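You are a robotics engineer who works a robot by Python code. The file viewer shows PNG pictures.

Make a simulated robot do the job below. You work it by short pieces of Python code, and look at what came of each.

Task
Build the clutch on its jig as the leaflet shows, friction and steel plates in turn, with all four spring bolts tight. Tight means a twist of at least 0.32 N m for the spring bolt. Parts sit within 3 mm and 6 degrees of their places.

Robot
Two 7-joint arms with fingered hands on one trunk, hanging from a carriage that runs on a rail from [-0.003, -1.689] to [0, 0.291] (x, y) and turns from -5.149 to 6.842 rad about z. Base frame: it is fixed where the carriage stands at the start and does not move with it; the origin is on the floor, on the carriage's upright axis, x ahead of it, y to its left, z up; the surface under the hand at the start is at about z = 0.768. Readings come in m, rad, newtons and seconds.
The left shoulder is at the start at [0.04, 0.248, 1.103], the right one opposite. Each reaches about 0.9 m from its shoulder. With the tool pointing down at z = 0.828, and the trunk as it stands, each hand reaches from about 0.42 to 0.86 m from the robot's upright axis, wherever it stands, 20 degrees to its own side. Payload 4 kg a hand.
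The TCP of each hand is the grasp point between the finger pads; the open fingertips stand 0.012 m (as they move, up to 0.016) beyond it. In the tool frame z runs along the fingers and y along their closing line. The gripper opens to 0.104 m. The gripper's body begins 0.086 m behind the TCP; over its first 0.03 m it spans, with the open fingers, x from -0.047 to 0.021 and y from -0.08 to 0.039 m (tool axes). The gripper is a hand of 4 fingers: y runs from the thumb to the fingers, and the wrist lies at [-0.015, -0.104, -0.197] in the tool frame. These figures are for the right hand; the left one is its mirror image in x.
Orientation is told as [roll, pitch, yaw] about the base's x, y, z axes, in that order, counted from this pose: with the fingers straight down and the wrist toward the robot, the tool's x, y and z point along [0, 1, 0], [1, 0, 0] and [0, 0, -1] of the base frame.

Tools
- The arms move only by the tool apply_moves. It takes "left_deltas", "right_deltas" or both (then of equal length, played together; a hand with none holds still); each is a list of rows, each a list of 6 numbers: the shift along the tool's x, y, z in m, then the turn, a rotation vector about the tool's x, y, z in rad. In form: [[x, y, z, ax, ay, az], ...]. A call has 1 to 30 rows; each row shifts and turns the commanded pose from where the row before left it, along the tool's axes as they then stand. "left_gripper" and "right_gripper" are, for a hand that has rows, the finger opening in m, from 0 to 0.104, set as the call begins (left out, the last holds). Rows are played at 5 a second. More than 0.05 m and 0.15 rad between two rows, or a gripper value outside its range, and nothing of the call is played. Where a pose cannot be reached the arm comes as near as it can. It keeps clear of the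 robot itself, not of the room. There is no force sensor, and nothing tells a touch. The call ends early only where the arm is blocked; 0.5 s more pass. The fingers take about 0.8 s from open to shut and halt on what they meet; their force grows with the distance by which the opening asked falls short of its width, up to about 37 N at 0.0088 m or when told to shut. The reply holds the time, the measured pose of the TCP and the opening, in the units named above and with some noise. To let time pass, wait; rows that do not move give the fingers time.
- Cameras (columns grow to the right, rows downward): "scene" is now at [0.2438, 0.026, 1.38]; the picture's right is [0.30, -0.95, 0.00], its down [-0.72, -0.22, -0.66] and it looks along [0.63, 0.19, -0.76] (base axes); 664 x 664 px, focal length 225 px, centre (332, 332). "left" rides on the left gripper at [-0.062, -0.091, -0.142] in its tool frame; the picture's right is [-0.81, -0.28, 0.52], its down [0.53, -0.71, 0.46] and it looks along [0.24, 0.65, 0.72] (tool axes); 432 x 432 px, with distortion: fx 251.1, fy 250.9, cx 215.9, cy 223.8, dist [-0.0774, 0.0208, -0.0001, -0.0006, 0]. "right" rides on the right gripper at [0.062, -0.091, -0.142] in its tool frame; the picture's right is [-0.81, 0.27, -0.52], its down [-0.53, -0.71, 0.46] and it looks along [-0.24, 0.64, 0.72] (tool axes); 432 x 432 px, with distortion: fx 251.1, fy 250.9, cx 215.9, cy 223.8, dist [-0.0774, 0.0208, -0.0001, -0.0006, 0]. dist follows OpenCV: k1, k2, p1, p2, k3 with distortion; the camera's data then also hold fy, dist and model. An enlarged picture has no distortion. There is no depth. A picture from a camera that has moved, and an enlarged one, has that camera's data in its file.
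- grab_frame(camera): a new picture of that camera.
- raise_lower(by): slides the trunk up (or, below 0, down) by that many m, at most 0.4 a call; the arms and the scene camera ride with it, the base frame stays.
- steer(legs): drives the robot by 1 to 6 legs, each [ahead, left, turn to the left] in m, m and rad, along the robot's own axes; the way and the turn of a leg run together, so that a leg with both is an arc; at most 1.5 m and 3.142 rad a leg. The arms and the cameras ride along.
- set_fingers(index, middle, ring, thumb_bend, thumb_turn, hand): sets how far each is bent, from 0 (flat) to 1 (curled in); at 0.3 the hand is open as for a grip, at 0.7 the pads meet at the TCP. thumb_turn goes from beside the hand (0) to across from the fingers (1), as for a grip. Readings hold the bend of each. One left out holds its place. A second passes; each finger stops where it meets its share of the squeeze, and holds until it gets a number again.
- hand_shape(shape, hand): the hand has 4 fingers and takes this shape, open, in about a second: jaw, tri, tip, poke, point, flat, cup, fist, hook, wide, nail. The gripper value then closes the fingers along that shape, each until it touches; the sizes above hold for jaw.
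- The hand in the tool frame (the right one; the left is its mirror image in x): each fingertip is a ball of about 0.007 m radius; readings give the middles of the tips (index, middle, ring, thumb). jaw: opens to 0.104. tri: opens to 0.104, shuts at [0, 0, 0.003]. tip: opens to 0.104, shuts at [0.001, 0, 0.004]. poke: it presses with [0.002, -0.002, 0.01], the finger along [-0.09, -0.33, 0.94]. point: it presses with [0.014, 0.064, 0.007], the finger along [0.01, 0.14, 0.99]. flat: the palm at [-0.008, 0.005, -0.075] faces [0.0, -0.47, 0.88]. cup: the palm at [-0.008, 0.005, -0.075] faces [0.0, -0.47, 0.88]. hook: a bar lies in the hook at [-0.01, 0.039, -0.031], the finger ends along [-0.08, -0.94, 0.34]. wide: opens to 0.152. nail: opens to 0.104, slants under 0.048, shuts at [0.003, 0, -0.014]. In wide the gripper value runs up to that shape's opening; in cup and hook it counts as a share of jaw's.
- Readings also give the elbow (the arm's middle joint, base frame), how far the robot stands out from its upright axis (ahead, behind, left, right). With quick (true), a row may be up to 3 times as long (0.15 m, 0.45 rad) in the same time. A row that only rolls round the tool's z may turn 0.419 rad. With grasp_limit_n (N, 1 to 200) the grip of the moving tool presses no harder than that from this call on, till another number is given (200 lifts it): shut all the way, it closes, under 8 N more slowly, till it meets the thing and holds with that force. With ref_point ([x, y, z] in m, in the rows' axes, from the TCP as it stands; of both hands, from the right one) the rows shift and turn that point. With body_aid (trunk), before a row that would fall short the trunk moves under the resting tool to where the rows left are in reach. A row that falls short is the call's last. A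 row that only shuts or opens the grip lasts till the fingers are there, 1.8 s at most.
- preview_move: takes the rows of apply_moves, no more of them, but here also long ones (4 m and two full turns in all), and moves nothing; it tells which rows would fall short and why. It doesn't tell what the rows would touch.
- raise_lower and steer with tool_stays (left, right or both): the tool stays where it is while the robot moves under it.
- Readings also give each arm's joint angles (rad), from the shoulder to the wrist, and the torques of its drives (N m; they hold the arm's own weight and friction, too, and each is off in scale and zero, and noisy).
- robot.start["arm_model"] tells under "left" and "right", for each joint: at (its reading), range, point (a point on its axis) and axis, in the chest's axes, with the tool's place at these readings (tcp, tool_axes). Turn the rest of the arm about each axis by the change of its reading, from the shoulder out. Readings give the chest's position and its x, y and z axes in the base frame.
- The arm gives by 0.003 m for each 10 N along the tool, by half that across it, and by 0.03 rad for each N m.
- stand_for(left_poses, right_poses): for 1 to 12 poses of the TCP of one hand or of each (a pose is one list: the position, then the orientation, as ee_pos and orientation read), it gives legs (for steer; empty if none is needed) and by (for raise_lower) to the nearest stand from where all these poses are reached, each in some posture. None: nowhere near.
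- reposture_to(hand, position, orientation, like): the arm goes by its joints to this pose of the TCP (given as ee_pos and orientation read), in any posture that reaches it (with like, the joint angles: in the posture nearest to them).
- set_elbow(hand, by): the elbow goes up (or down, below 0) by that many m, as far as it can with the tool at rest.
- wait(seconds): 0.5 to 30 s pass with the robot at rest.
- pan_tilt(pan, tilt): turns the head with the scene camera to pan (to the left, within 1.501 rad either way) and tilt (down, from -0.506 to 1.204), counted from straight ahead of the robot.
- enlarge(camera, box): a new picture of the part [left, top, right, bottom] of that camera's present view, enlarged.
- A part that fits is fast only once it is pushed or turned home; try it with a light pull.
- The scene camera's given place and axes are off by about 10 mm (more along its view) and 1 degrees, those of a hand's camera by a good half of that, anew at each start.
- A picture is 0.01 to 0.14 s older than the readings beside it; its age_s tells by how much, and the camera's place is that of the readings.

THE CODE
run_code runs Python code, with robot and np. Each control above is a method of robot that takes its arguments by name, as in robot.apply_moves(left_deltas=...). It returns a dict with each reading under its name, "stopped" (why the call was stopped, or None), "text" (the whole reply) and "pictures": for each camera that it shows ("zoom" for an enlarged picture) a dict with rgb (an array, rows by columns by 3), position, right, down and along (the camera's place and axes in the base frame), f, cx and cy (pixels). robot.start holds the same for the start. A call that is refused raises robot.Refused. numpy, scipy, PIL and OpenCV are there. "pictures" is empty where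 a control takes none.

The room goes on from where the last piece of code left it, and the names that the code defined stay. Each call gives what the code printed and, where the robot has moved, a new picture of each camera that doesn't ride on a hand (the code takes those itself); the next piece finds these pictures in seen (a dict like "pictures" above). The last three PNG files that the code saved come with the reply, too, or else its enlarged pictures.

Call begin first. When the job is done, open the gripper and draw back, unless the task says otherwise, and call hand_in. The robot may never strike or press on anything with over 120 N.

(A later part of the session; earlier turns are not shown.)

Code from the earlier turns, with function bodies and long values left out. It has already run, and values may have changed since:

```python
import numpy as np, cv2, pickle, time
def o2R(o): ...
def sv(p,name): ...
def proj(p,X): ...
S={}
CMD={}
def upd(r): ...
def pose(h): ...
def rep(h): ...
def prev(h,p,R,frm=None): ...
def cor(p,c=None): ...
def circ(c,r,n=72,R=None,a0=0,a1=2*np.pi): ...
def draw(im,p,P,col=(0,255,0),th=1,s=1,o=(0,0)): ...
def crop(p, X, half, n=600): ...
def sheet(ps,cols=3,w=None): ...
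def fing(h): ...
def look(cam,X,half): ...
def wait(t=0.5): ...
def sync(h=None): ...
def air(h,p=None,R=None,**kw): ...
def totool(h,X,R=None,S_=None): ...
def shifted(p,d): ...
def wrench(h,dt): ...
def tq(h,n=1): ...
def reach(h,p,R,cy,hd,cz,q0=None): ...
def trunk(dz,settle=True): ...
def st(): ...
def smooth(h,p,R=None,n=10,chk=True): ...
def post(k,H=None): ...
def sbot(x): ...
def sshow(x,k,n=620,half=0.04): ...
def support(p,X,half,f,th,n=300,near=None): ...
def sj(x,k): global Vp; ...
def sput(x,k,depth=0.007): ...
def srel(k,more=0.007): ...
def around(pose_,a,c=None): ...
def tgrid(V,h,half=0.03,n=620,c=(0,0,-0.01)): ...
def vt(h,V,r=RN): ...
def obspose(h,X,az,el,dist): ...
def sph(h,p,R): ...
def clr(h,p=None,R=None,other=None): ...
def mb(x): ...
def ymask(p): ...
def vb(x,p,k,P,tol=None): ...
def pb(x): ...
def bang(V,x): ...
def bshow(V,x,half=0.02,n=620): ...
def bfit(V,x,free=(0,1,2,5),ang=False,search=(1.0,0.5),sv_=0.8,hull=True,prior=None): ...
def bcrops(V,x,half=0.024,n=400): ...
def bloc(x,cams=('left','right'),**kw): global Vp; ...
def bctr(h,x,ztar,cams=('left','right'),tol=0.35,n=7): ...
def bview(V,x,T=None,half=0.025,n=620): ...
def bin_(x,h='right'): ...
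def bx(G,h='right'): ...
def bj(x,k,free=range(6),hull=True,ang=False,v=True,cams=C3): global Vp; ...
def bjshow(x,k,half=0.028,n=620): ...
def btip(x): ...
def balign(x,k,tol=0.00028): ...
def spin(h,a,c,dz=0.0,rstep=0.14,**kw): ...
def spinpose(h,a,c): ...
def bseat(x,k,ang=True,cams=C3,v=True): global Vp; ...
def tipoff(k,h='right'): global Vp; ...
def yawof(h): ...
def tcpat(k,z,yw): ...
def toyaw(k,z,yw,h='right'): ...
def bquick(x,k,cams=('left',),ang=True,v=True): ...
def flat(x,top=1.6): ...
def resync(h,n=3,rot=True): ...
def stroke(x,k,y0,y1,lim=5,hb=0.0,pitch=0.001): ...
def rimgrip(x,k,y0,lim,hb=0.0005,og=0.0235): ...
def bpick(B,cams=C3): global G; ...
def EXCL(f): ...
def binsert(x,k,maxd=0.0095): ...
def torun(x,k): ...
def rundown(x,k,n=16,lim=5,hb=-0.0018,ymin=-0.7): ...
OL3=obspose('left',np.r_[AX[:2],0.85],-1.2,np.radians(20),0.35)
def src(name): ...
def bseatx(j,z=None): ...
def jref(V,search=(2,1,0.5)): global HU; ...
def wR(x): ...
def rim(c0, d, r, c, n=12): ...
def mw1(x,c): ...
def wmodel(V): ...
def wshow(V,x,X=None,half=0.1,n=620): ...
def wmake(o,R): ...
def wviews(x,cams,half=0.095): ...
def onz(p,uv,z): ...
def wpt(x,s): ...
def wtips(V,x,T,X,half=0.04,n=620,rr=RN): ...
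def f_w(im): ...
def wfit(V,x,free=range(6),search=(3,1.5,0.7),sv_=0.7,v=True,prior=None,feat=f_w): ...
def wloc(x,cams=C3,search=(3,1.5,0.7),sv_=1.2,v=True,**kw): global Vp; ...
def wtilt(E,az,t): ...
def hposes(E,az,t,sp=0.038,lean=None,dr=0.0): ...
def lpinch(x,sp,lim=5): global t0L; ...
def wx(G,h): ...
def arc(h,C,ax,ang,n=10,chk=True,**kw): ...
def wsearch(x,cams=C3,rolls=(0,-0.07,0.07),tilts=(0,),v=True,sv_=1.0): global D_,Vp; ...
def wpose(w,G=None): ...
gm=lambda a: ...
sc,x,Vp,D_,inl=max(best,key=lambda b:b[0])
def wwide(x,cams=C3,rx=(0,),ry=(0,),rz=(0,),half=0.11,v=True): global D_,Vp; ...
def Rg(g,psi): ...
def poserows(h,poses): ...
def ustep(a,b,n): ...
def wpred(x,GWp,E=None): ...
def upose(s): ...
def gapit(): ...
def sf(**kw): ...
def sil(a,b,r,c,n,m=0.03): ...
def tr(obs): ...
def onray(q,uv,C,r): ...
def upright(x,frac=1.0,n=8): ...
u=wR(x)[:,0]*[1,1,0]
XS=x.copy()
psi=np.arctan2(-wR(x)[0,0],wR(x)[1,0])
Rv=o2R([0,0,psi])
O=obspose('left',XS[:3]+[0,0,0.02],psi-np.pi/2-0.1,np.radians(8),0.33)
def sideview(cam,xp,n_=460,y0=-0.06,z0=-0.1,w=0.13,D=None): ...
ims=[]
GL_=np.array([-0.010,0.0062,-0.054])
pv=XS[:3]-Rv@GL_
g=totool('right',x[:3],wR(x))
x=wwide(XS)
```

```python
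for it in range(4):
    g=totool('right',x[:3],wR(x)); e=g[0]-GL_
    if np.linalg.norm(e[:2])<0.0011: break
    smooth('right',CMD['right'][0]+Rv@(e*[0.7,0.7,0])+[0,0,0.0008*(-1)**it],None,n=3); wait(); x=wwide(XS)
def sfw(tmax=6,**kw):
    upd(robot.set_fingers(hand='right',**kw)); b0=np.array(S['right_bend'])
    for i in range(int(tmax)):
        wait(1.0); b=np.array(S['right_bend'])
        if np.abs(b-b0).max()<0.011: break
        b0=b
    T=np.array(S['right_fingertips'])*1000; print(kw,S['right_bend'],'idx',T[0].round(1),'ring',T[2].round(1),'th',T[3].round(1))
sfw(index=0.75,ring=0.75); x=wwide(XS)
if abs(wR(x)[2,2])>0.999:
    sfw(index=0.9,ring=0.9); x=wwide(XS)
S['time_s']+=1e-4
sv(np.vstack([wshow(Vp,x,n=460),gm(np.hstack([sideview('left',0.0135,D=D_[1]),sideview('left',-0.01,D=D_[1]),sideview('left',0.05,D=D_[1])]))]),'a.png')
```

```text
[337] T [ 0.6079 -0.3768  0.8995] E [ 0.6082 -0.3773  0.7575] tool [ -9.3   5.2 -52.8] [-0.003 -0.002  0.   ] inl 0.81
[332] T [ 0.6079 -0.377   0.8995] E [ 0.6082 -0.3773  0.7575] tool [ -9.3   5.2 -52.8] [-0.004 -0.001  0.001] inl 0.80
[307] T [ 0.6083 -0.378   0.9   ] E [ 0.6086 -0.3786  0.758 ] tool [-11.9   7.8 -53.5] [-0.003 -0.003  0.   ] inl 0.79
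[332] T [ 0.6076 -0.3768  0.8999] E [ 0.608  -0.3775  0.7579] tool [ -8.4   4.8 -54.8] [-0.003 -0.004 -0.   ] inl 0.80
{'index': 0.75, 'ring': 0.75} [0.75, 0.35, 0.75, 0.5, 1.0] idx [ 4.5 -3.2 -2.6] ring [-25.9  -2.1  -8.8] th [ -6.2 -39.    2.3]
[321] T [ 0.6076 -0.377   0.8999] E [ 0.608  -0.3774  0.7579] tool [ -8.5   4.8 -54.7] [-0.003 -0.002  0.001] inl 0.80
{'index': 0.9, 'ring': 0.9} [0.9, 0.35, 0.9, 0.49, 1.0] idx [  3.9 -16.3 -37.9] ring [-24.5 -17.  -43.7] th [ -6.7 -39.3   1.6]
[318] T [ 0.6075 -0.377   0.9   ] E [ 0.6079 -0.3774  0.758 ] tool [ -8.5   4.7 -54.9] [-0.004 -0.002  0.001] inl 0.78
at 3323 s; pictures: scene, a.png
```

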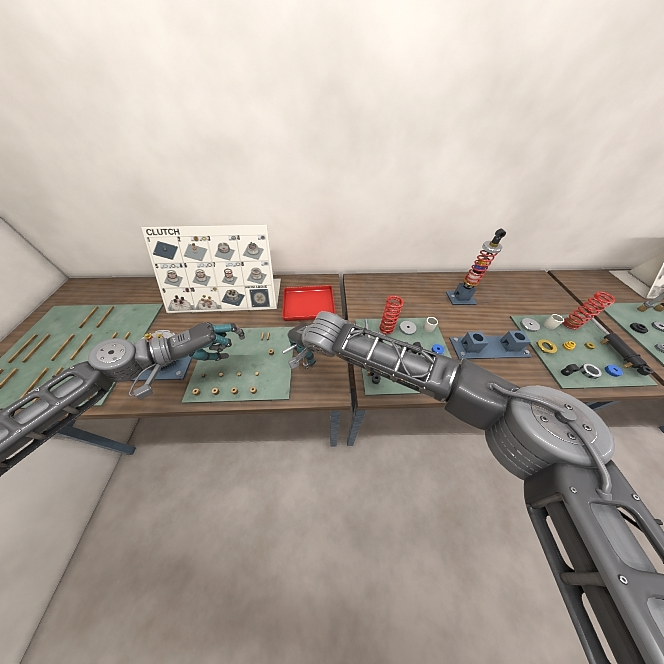

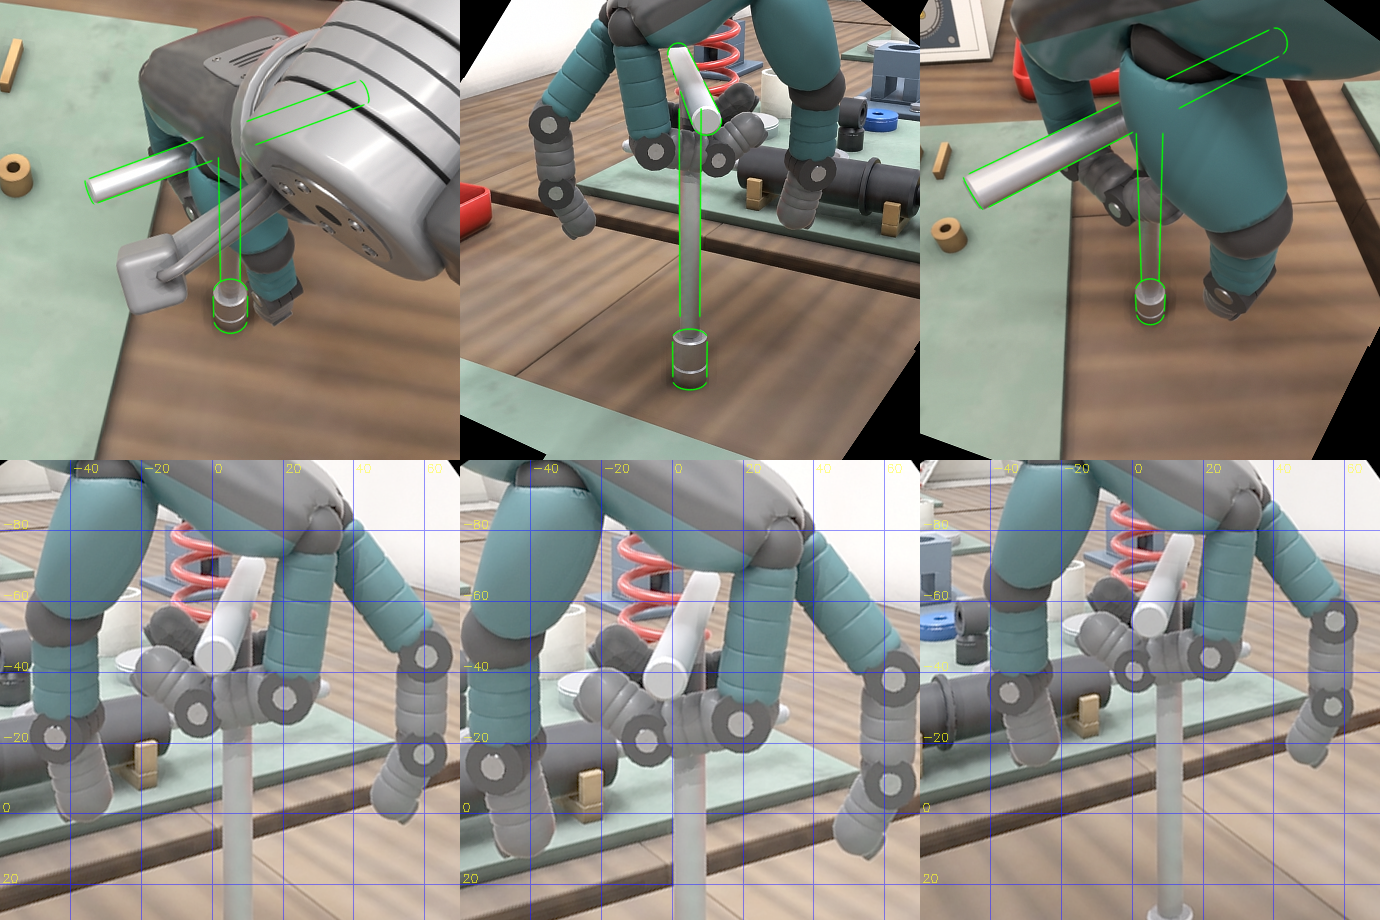

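```python
sfw(index=1.0,ring=1.0); x=wwide(XS); tE=tq('right',3); XSTAND=XS.copy(); PSTAND=pose('right')
trunk(0.006); x=wwide(x,ry=(0,-0.05)); trunk(0.012); wait(); z=x.copy(); z[2]+=0.012; x=wwide(z,ry=(0,-0.06),rx=(0,)); fing('right'); print(wR(x).round(3),wrench('right',tq('right',3)-tE).round(2))
S['time_s']+=1e-4
sv(np.vstack([wshow(Vp,x,n=460),gm(np.hstack([sideview('left',0.0135,D=D_[1]),sideview('left',-0.01,D=D_[1]),sideview('left',0.05,D=D_[1])]))]),'a.png')
```

```text
{'index': 1.0, 'ring': 1.0} [1.0, 0.35, 1.0, 0.48, 1.0] idx [  6.3  -6.2 -56.3] ring [-25.   -8.9 -63.4] th [ -6.7 -39.3   1.6]
[338] T [ 0.6081 -0.3759  0.9   ] E [ 0.6078 -0.3774  0.758 ] tool [ -7.9   5.8 -54.9] [ 0.005 -0.006  0.001] inl 0.82
[232, 212] T [ 0.6075 -0.374   0.9006] E [ 0.6093 -0.3813  0.7588] tool [ -8.3   7.5 -50.1] [ 0.014 -0.048  0.055] inl 0.69
[212, 219] T [ 0.6105 -0.3746  0.9133] E [ 0.6172 -0.3918  0.7725] tool [ -7.8   9.3 -51.8] [ 0.02  -0.126  0.102] inl 0.72
right fingers gap 0.0532 bend [0.99, 0.35, 1.0, 0.48, 1.0] tips mm [[6.6, -5.4, -55.7], [-10.5, 53.4, 4.0], [-26.5, -8.6, -65.9], [-6.7, -39.3, 1.6]]
[[-0.47   0.881  0.047]
 [ 0.873  0.472 -0.121]
 [-0.129 -0.016 -0.992]] [-0.34 -0.01 -1.26 -0.05 -0.03 -0.05]
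at 3345 s; pictures: scene, a.png
```

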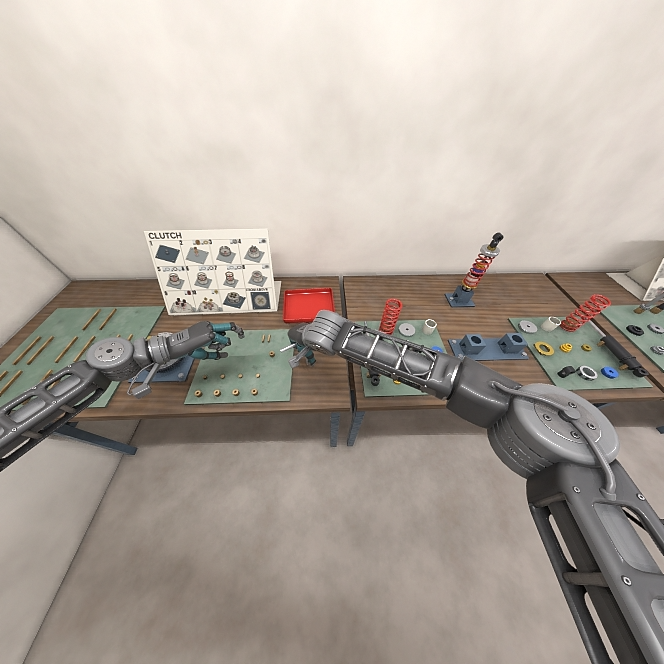

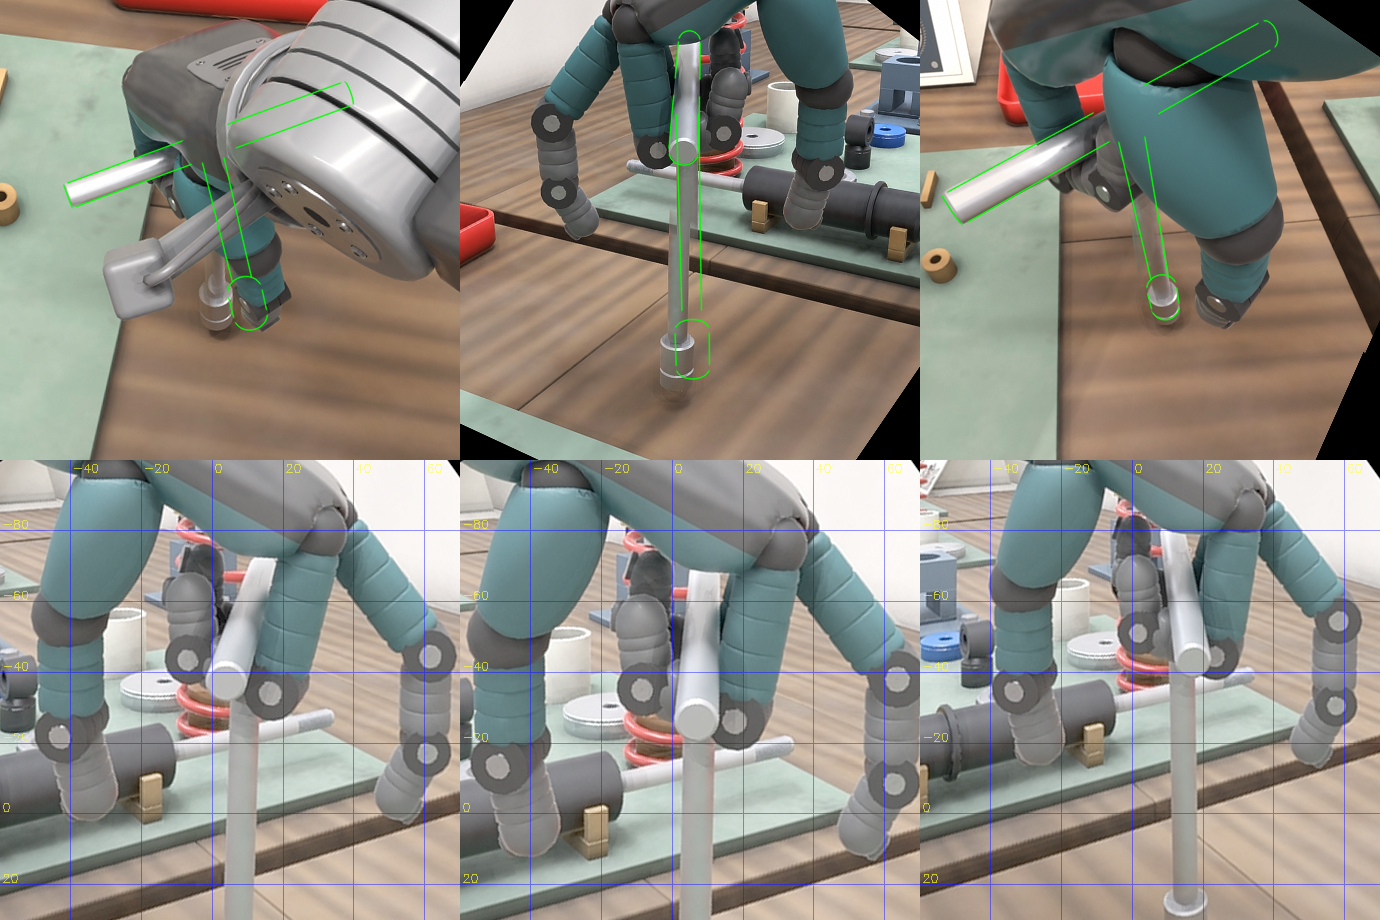

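```python
wait(2); z=x.copy(); z[:3]-=wR(x)[:,0]*0.002; z[2]-=0.002
x=wwide(z,rx=(0,-0.04),ry=(0.04,0.08),rz=(0,)); print(wR(x).round(3)); GW=totool('right',x[:3],wR(x)); sv(wshow(Vp,x),'a.png')
```

```text
[244, 241, 246, 245] T [ 0.6081 -0.3731  0.9104] E [ 0.6181 -0.3831  0.7691] tool [ -5.2   8.2 -48.8] [-0.029 -0.094  0.151] inl 0.64
[[-0.426  0.902  0.071]
 [ 0.9    0.43  -0.071]
 [-0.094  0.034 -0.995]]
at 3353 s; pictures: scene, a.png
```

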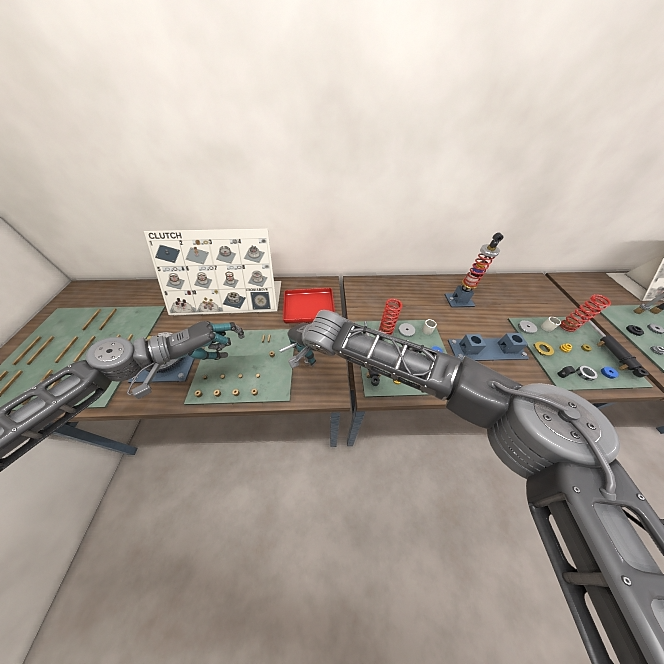

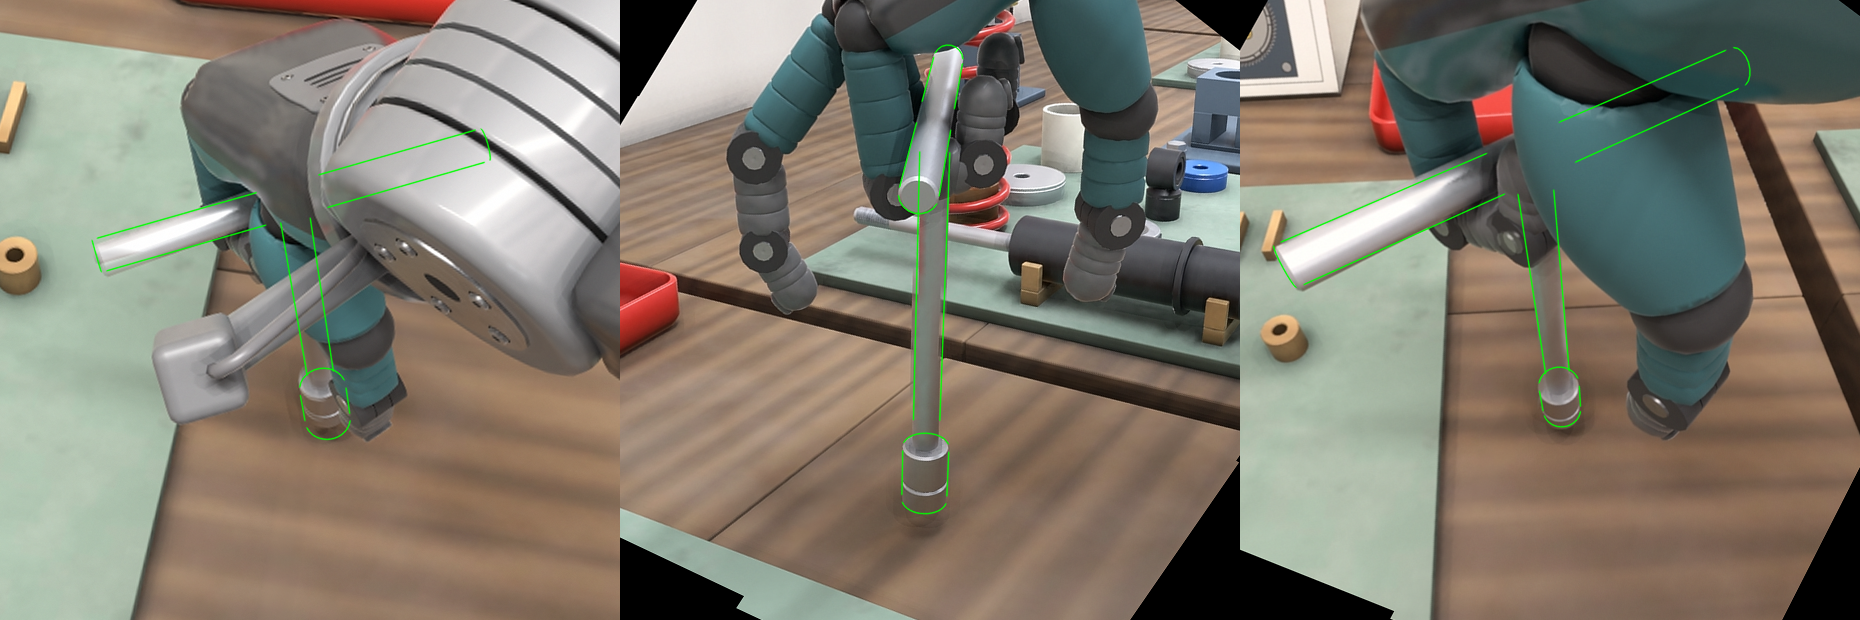

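```python
def sockpx():
    E=wpt(x,0.135); S['time_s']+=1e-4; return crop(look('left',E,0.03),E,0.025,230)['rgb']
ims=[]
for i in range(8):
    wait(0.5); T=np.array(S['right_fingertips'])*1000; print(round(S['time_s'],1),S['right_bend'],T[0].round(1),T[2].round(1),T[3].round(1),np.array(S['right_ee_pos'])); ims.append(sockpx())
sv(sheet(ims,8),'a.png')
```

```text
3357.0 [1.0, 0.35, 0.99, 0.48, 1.0] [  4.   -5.3 -59.7] [-24.5  -6.2 -61.2] [ -6.9 -39.1   2.4] [ 0.5983 -0.3736  0.8616]
3357.8 [0.98, 0.35, 0.99, 0.48, 1.0] [  6.   -5.2 -55.1] [-22.9  -9.  -62.5] [ -6.9 -39.1   2.4] [ 0.5983 -0.3737  0.8616]
3358.6 [0.99, 0.35, 1.0, 0.48, 1.0] [  7.1  -6.  -55.9] [-25.9 -12.3 -64.2] [ -6.9 -39.1   2.4] [ 0.5983 -0.3736  0.8616]
3359.4 [1.0, 0.35, 0.99, 0.48, 1.0] [  5.4  -4.3 -61.3] [-25.6  -7.4 -62. ] [ -6.9 -39.1   2.4] [ 0.5983 -0.3737  0.8616]
3360.2 [0.99, 0.35, 1.0, 0.48, 1.0] [  4.6  -5.4 -57.9] [-22.5  -8.7 -62.6] [ -6.9 -39.1   2.4] [ 0.5983 -0.3737  0.8616]
3360.9 [0.99, 0.35, 1.0, 0.48, 1.0] [  6.6  -4.8 -55.8] [-25.7 -11.9 -64.2] [ -6.9 -39.1   2.4] [ 0.5983 -0.3736  0.8616]
3361.7 [1.0, 0.35, 0.99, 0.48, 1.0] [  6.   -5.3 -61. ] [-26.1  -7.9 -61.7] [ -6.9 -39.1   2.4] [ 0.5983 -0.3736  0.8616]
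3362.5 [0.99, 0.35, 1.0, 0.48, 1.0] [  3.7  -4.6 -57.7] [-24.7  -8.3 -61.6] [ -6.9 -39.1   2.4] [ 0.5983 -0.3737  0.8616]
at 3363 s; pictures: scene, a.png
```

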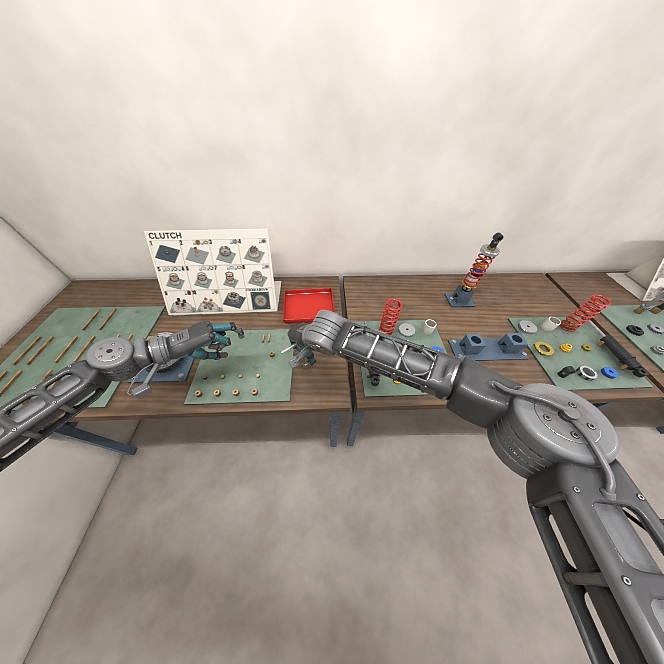

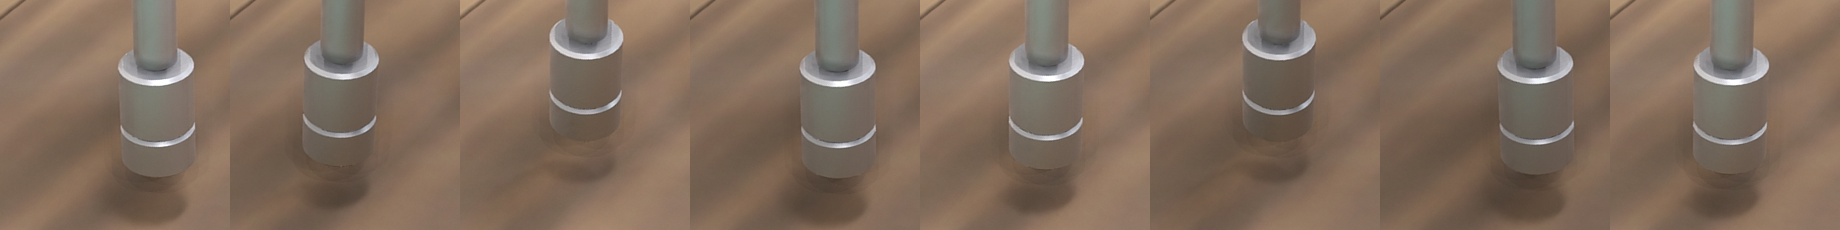

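```python
def logf(n=6,dt=0.5):
    ims=[]
    for i in range(n):
        wait(dt); T=np.array(S['right_fingertips'])*1000; print(round(S['time_s'],1),S['right_bend'],T[0].round(1),T[1].round(1),T[2].round(1),T[3].round(1)); ims.append(sockpx())
    return sheet(ims,n)
r=upd(robot.apply_moves(right_deltas=[[0,0,0,0,0,0]],grasp_limit_n=200)); print(r['text'][:900]); a=logf(6)
r=upd(robot.set_fingers(hand='right',index=0.96,ring=0.96)); print(r['text'][:300]); wait(1.5); b=logf(6); sv(np.vstack([a,b]),'a.png')
```

```text
time_s: 3366.8
left_ee_pos: [0.5837, -0.2018, 0.9314]
left_orientation: [-0.004, -0.687, -1.073]
left_finger_gap: 0.0551
left_shape: fingers
left_bend: [1.0, 0.5, 1.0, 0.52, 1.0]
left_fingertips: [[-0.006, -0.0046, -0.0572], [0.0111, 0.0331, 0.0031], [0.0244, -0.0089, -0.0629], [0.0098, -0.0391, 0.0008]]
left_joint angles: [0.026, 1.307, -0.199, 1.838, 2.545, -0.585, -1.368]
left_joint torques: [8.6, 10.24, 7.92, 4.4, 0.51, -0.03, 0.16]
left_elbow: [0.1815, 0.1332, 1.059]
right_ee_pos: [0.5983, -0.3737, 0.8616]
right_orientation: [-0.002, 0.003, 0.595]
right_finger_gap: 0.0499
right_shape: fingers
right_bend: [0.96, 0.35, 1.0, 0.48, 1.0]
right_fingertips: [[0.0045, -0.0052, -0.0512], [-0.0105, 0.0534, 0.004], [-0.0207, -0.0093, -0.0653], [-0.0069, -0.0391, 0.0024]]
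right_joint angles: [1.456, 0.101, -1.66, 1.29, 1.168, -0.867, 0.545]
right_joint torques: [12.87, -1.72, 11.93, 1.03, -0.27
3367.4 [1.0, 0.35, 0.98, 0.48, 1.0] [  2.9  -5.3 -60.8] [-10.5  53.4   4. ] [-27.3  -9.6 -59.8] [ -6.9 -39.1   2.4]
3368.2 [1.0, 0.35, 1.0, 0.48, 1.0] [  2.9  -5.3 -60.8] [-10.5  53.4   4. ] [-26.3  -5.  -61.8] [ -6.9 -39.1   2.4]
3369.0 [1.0, 0.35, 1.0, 0.48, 1.0] [  2.9  -5.3 -60.8] [-10.5  53.4   4. ] [-20.3 -12.8 -67.3] [ -6.9 -39.1   2.4]
3369.8 [1.0, 0.35, 0.98, 0.48, 1.0] [  2.9  -5.3 -60.8] [-10.5  53.4   4. ] [-27.4 -10.1 -59.8] [ -6.9 -39.1   2.4]
3370.5 [1.0, 0.35, 1.0, 0.48, 1.0] [  2.9  -5.3 -60.8] [-10.5  53.4   4. ] [-25.9  -5.4 -62.9] [ -6.9 -39.1   2.4]
3371.3 [1.0, 0.35, 1.0, 0.48, 1.0] [  2.9  -5.3 -60.8] [-10.5  53.4   4. ] [-20.9 -11.4 -67.6] [ -6.9 -39.1   2.4]
time_s: 3372.9
left_ee_pos: [0.5837, -0.2018, 0.9314]
left_orientation: [-0.004, -0.687, -1.073]
left_finger_gap: 0.0551
left_shape: fingers
left_bend: [1.0, 0.5, 1.0, 0.52, 1.0]
left_fingertips: [[-0.006, -0.0046, -0.0572], [0.0111, 0.0331, 0.0031], [0.0244, -0.0089, -0.0629], [0.0098, -0.0391, 0.0
3375.0 [0.98, 0.35, 1.0, 0.48, 1.0] [  3.   -9.8 -55.6] [-10.5  53.4   4. ] [-22.7 -10.6 -67.1] [ -6.9 -39.1   2.4]
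3375.8 [0.94, 0.35, 0.97, 0.48, 1.0] [  2.8 -11.8 -48. ] [-10.5  53.4   4. ] [-19.9 -13.3 -57. ] [ -6.9 -39.1   2.4]
3376.5 [1.0, 0.35, 0.96, 0.48, 1.0] [ -3.3 -11.  -61.2] [-10.5  53.4   4. ] [-25.7  -8.9 -57.2] [ -6.9 -39.1   2.4]
3377.3 [0.98, 0.35, 1.0, 0.48, 1.0] [  4.   -8.1 -55.7] [-10.5  53.4   4. ] [-24.8  -9.7 -68.4] [ -6.9 -39.1   2.4]
3378.1 [0.95, 0.35, 0.96, 0.48, 1.0] [  3.8 -11.5 -48.8] [-10.5  53.4   4. ] [-20.2 -10.7 -57.8] [ -6.9 -39.1   2.4]
3378.9 [1.0, 0.35, 0.96, 0.48, 1.0] [ -4.1 -12.6 -59.1] [-10.5  53.4   4. ] [-25.8 -11.5 -56.2] [ -6.9 -39.1   2.4]
at 3379 s; pictures: scene, a.png
```

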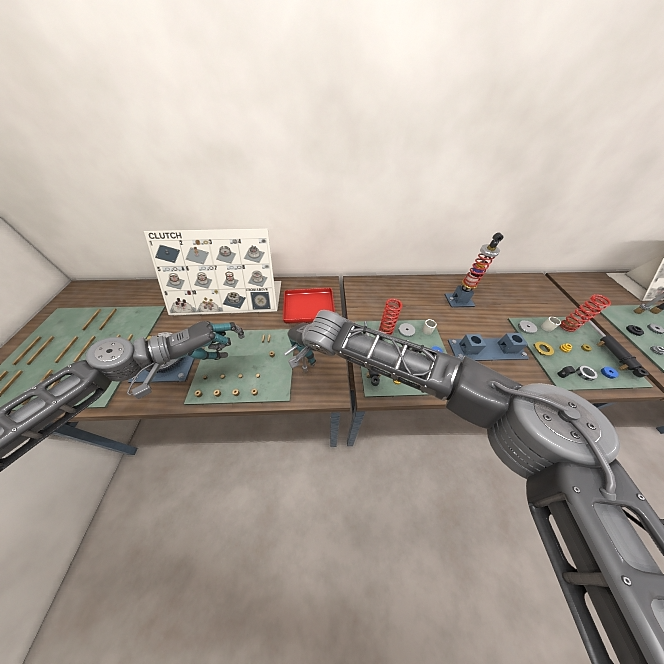

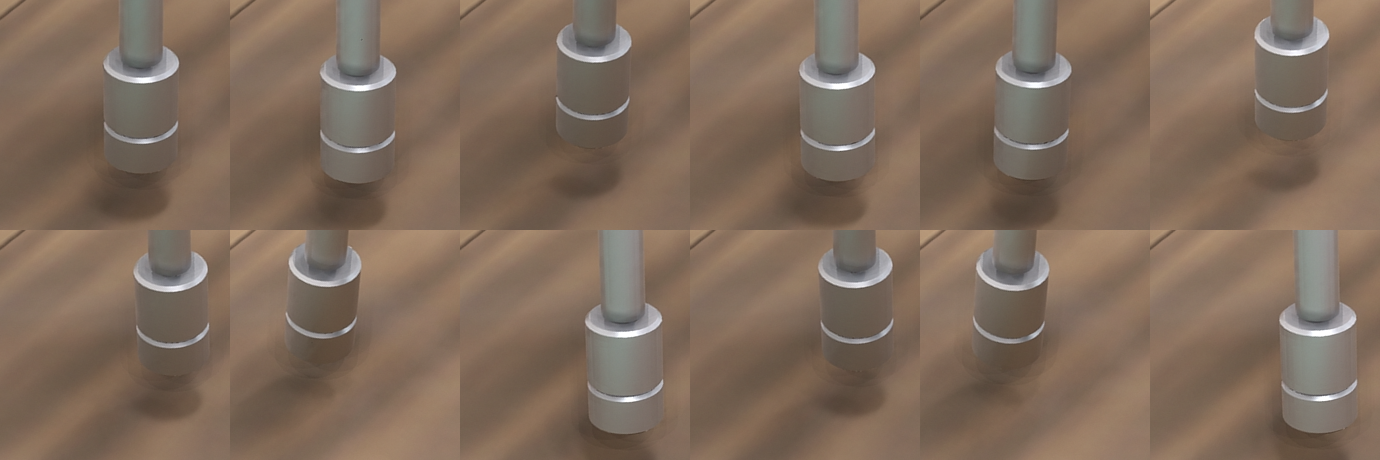

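```python
r=upd(robot.apply_moves(right_deltas=[[0,0,0,0,0,0]],grasp_limit_n=2)); r=upd(robot.set_fingers(hand='right',index=1.0,ring=1.0)); wait(2); a=logf(6)
wait(3); b=logf(6); sv(np.vstack([a,b]),'a.png')
```

```text
3386.9 [0.97, 0.35, 0.96, 0.49, 1.0] [  3.   -9.9 -52.9] [-10.5  53.4   4. ] [-21.6  -9.2 -56.1] [ -6.9 -39.1   2.4]
3387.4 [0.97, 0.35, 0.96, 0.49, 1.0] [  3.   -9.9 -52.9] [-10.5  53.4   4. ] [-21.6  -9.2 -56.1] [ -6.9 -39.1   2.4]
3387.9 [0.97, 0.35, 0.96, 0.49, 1.0] [  3.   -9.9 -52.9] [-10.5  53.4   4. ] [-21.6  -9.2 -56.1] [ -6.9 -39.1   2.4]
3388.4 [0.97, 0.35, 0.96, 0.49, 1.0] [  3.   -9.9 -52.9] [-10.5  53.4   4. ] [-21.6  -9.2 -56.1] [ -6.9 -39.1   2.4]
3389.0 [0.97, 0.35, 0.96, 0.49, 1.0] [  3.   -9.9 -52.9] [-10.5  53.4   4. ] [-21.6  -9.2 -56.1] [ -6.9 -39.1   2.4]
3389.5 [0.97, 0.35, 0.96, 0.49, 1.0] [  3.   -9.9 -52.9] [-10.5  53.4   4. ] [-21.6  -9.2 -56.1] [ -6.9 -39.1   2.4]
3393.0 [0.97, 0.35, 0.96, 0.49, 1.0] [  3.   -9.9 -52.9] [-10.5  53.4   4. ] [-21.6  -9.2 -56.1] [ -6.9 -39.1   2.4]
3393.5 [0.97, 0.35, 0.96, 0.49, 1.0] [  3.   -9.9 -52.9] [-10.5  53.4   4. ] [-21.6  -9.2 -56.1] [ -6.9 -39.1   2.4]
3394.0 [0.97, 0.35, 0.96, 0.49, 1.0] [  3.   -9.9 -52.9] [-10.5  53.4   4. ] [-21.6  -9.2 -56.1] [ -6.9 -39.1   2.4]
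3394.5 [0.97, 0.35, 0.96, 0.49, 1.0] [  3.   -9.9 -52.9] [-10.5  53.4   4. ] [-21.6  -9.2 -56.1] [ -6.9 -39.1   2.4]
3395.0 [0.97, 0.35, 0.96, 0.49, 1.0] [  3.   -9.9 -52.9] [-10.5  53.4   4. ] [-21.6  -9.2 -56.1] [ -6.9 -39.1   2.4]
3395.5 [0.97, 0.35, 0.96, 0.49, 1.0] [  3.   -9.9 -52.9] [-10.5  53.4   4. ] [-21.6  -9.2 -56.1] [ -6.9 -39.1   2.4]
at 3396 s; pictures: scene, a.png
```

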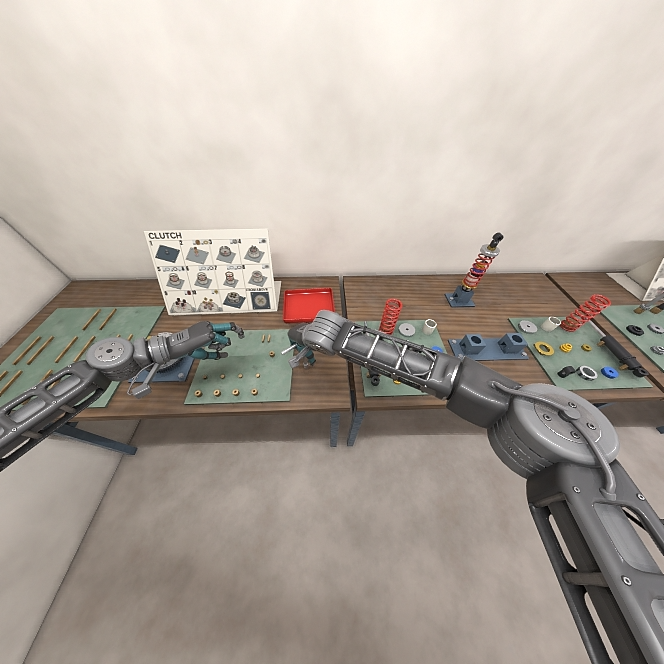

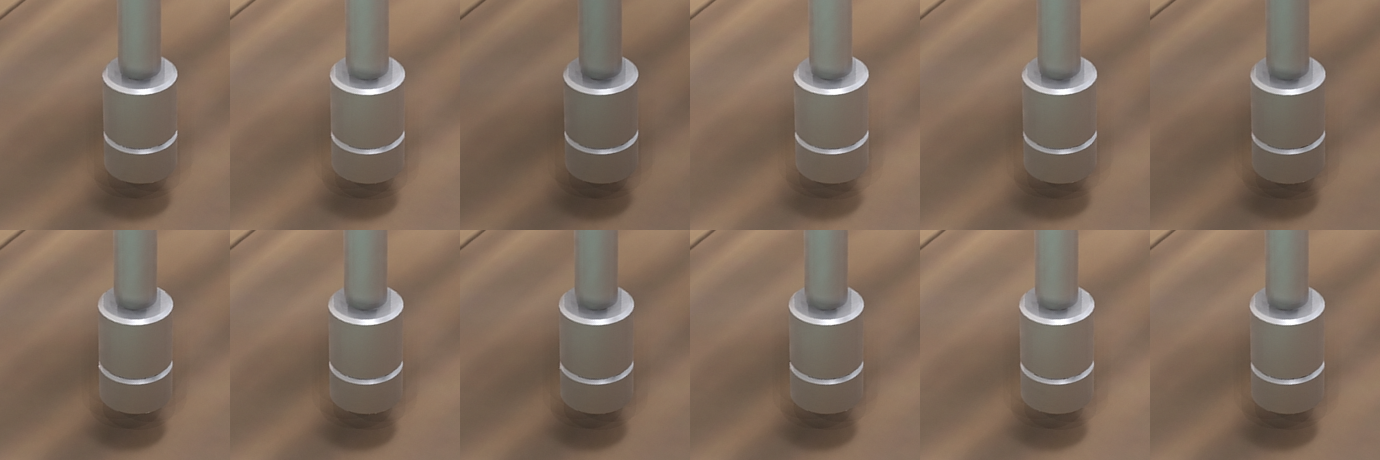

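```python
x=wwide(x,rx=(0,0.05),ry=(0,0.05),rz=(0,-0.1)); print(wR(x).round(3)); GW=totool('right',x[:3],wR(x)); sv(wshow(Vp,x),'a.png'); st()
for cz in(1.12,1.18,1.24):
  for cy,hd in((0.045,0.25),(0.045,0.1)):
    s='cz %.2f hd %.2f'%(cz,hd)
    for yw in(1.3,0.8,0.3,-0.3,-0.8):
        q,e=reach('right',np.array([0.665,0.089,0.945]),o2R([0,0,yw]),cy,hd,cz); s+=' | %.1f q4 %.2f q6 %.2f e %.3f'%(yw,q[3],q[5],e)
    q,e=reach('left',OL3[0],OL3[1],cy,hd,cz); print(s,'L q4 %.2f e %.3f'%(q[3],e))
```

```text
[223, 225, 258, 332, 147, 202, 281, 332] T [ 0.6094 -0.372   0.9094] E [ 0.6108 -0.3774  0.7675] tool [ -4.9  10.  -47.8] [ 0.01  -0.035 -0.025] inl 0.76
[[-0.581  0.814  0.01 ]
 [ 0.813  0.581 -0.038]
 [-0.037 -0.014 -0.999]]
chest [-0.0013, -0.4047, 1.1474] hd -0.196 elbows [0.1815, 0.1332, 1.059] [0.3067, -0.7197, 1.11] so [0.647, 0.094, 0.632, 0.318]
cz 1.12 hd 0.25 | 1.3 q4 1.29 q6 -1.12 e 0.000 | 0.8 q4 1.50 q6 -1.05 e 0.000 | 0.3 q4 1.57 q6 -1.24 e 0.000 | -0.3 q4 1.46 q6 -1.59 e 0.000 | -0.8 q4 1.22 q6 -1.84 e 0.000 L q4 0.69 e 0.000
cz 1.12 hd 0.10 | 1.3 q4 1.06 q6 -1.16 e 0.000 | 0.8 q4 1.30 q6 -1.05 e 0.000 | 0.3 q4 1.38 q6 -1.20 e 0.000 | -0.3 q4 1.26 q6 -1.52 e 0.000 | -0.8 q4 0.98 q6 -1.77 e 0.000 L q4 1.01 e 0.000
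cz 1.18 hd 0.25 | 1.3 q4 1.29 q6 -1.03 e 0.000 | 0.8 q4 1.49 q6 -0.95 e 0.000 | 0.3 q4 1.56 q6 -1.16 e 0.000 | -0.3 q4 1.45 q6 -1.53 e 0.000 | -0.8 q4 1.22 q6 -1.79 e 0.000 L q4 0.52 e 0.000
cz 1.18 hd 0.10 | 1.3 q4 1.05 q6 -1.08 e 0.000 | 0.8 q4 1.30 q6 -0.96 e 0.000 | 0.3 q4 1.38 q6 -1.12 e 0.000 | -0.3 q4 1.26 q6 -1.47 e 0.000 | -0.8 q4 0.97 q6 -1.72 e 0.000 L q4 0.91 e 0.000
cz 1.24 hd 0.25 | 1.3 q4 1.25 q6 -0.94 e 0.000 | 0.8 q4 1.45 q6 -0.86 e 0.000 | 0.3 q4 1.52 q6 -1.09 e 0.000 | -0.3 q4 1.42 q6 -1.47 e 0.000 | -0.8 q4 1.18 q6 -1.73 e 0.000 L q4 0.10 e 0.011
cz 1.24 hd 0.10 | 1.3 q4 1.00 q6 -1.01 e 0.000 | 0.8 q4 1.26 q6 -0.87 e 0.000 | 0.3 q4 1.34 q6 -1.05 e 0.000 | -0.3 q4 1.22 q6 -1.41 e 0.000 | -0.8 q4 0.92 q6 -1.65 e 0.000 L q4 0.74 e 0.000
at 3396 s; pictures: a.png
```

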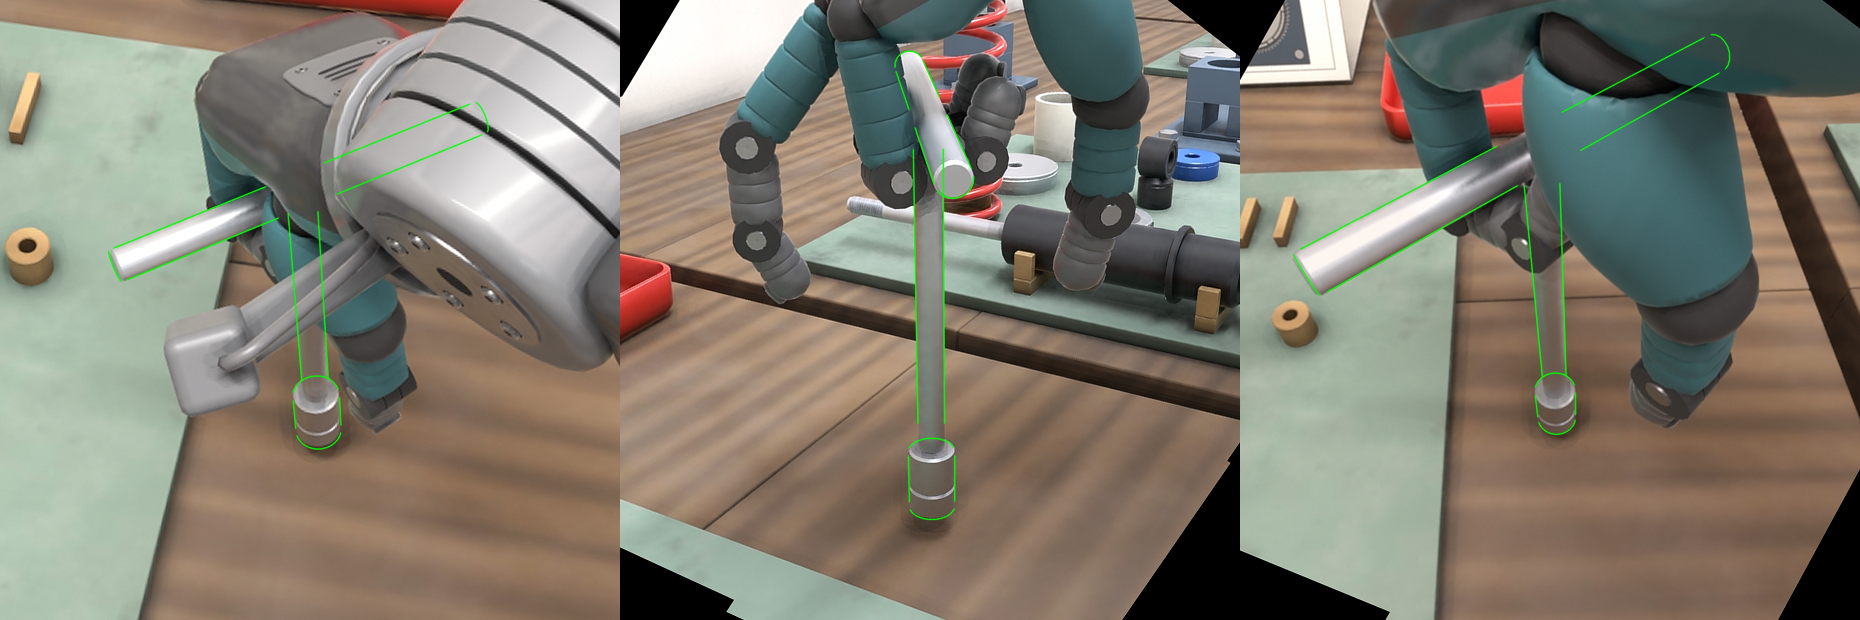

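```python
sync(); pr_=CMD['right'][0]+[0.0,0.0,0.24]; print(prev('right',pr_,CMD['right'][1])[:200])
smooth('right',pr_,None,n=16); wait(); st(); fing('right')
z=wx(GW,'right'); E=wpt(z,0.142); O=obspose('left',E-[0,0,0.07],-1.05,np.radians(-8),0.2); print(O[0],clr('left',O[0],O[1]),prev('left',O[0],O[1])[:200])
c_,r_=sph('left',*O); print('nearest left sphere to the shaft',(np.hypot(*(c_[:,:2]-E[:2]).T)-r_).min(),(c_[:,2]+r_).max(),E)
```

```text
every row is in reach
right fingertips at the last pose, as now bent (base frame): [[0.588, -0.375, 1.156], [0.648, -0.351, 1.099], [0.602, -0.394, 1.159], [0.569, -0.4, 1.101]]
chest [0.0003, -0.4042, 1.1503] hd -0.196 elbows [0.1819, 0.1283, 1.0616] [0.3048, -0.7114, 1.2207] so [0.646, 0.094, 0.631, 0.314]
right fingers gap 0.0483 bend [0.97, 0.35, 0.96, 0.49, 1.0] tips mm [[3.0, -9.9, -52.9], [-10.5, 53.4, 4.0], [-21.6, -9.2, -56.1], [-6.9, -39.1, 2.4]]
[ 0.6476 -0.319   0.903 ] {'table': 83, 'jig': 146, 'posts': 162, 'leaf': 247, 'hand': 120} every row is in reach
left fingertips at the last pose, as now bent (base frame): [[0.617, -0.278, 0.931], [0.667, -0.333, 0.926], [0.64, -0.258, 0.931], [0.645, -0.295, 0.869]]
nearest left sphere to the shaft 0.05293480333937735 0.9885828898623884 [ 0.6085 -0.3755  1.0078]
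at 3400 s; pictures: scene
```

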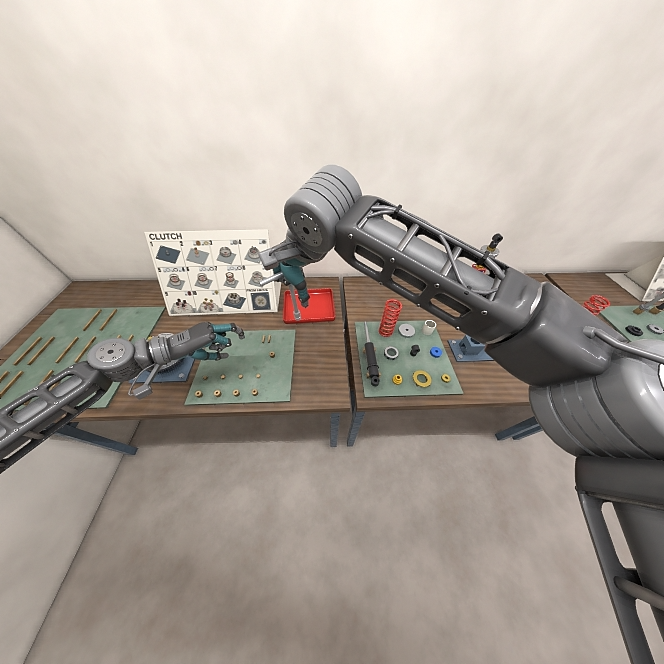

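```python
air('left',O[0],O[1]); x=wwide(wx(GW,'right'),rx=(0,),ry=(0,)); E=wpt(x,0.142)
q=look('left',E,0.016); q=crop(shifted(q,D_[1]),E,0.014,620); im=q['rgb'].copy()
for sg in(-1,1): draw(im,q,np.array([E+sg*wR(x)[:,0]*0.013,E+sg*wR(x)[:,0]*0.009]),(255,0,0))
draw(im,q,circ(E,0.008,48,wR(x)))
n_=620; jj,ii=np.meshgrid(np.arange(n_),np.arange(n_)); Wd=E+((jj-310)*0.024/620)[...,None]*wR(x)[:,0]+((ii-310)*0.024/620)[...,None]*wR(x)[:,1]; uv=proj(q,Wd).astype(np.float32); fr=cv2.remap(q['rgb'],uv[...,0],uv[...,1],cv2.INTER_CUBIC)
st_=lambda a:(255*np.clip((a.astype(float)-np.percentile(a,1))/(np.percentile(a,80)-np.percentile(a,1)),0,1)**0.7).astype(np.uint8)
sv(np.vstack([wshow(Vp,x),np.hstack([im,st_(q['rgb']),st_(fr)])]),'a.png')
```

```text
left p [ 0.6459 -0.3187  0.9008] o [-0.004 -0.96  -1.052] err mm [-1.7  0.3 -2.2] rad [-0.001  0.002 -0.005] gap 0.0551
[321] T [ 0.6068 -0.3719  1.1519] E [ 0.6112 -0.3753  1.01  ] tool [ -6.2   8.7 -50. ] [-0.017 -0.035 -0.022] inl 0.79
at 3402 s; pictures: scene, a.png
```

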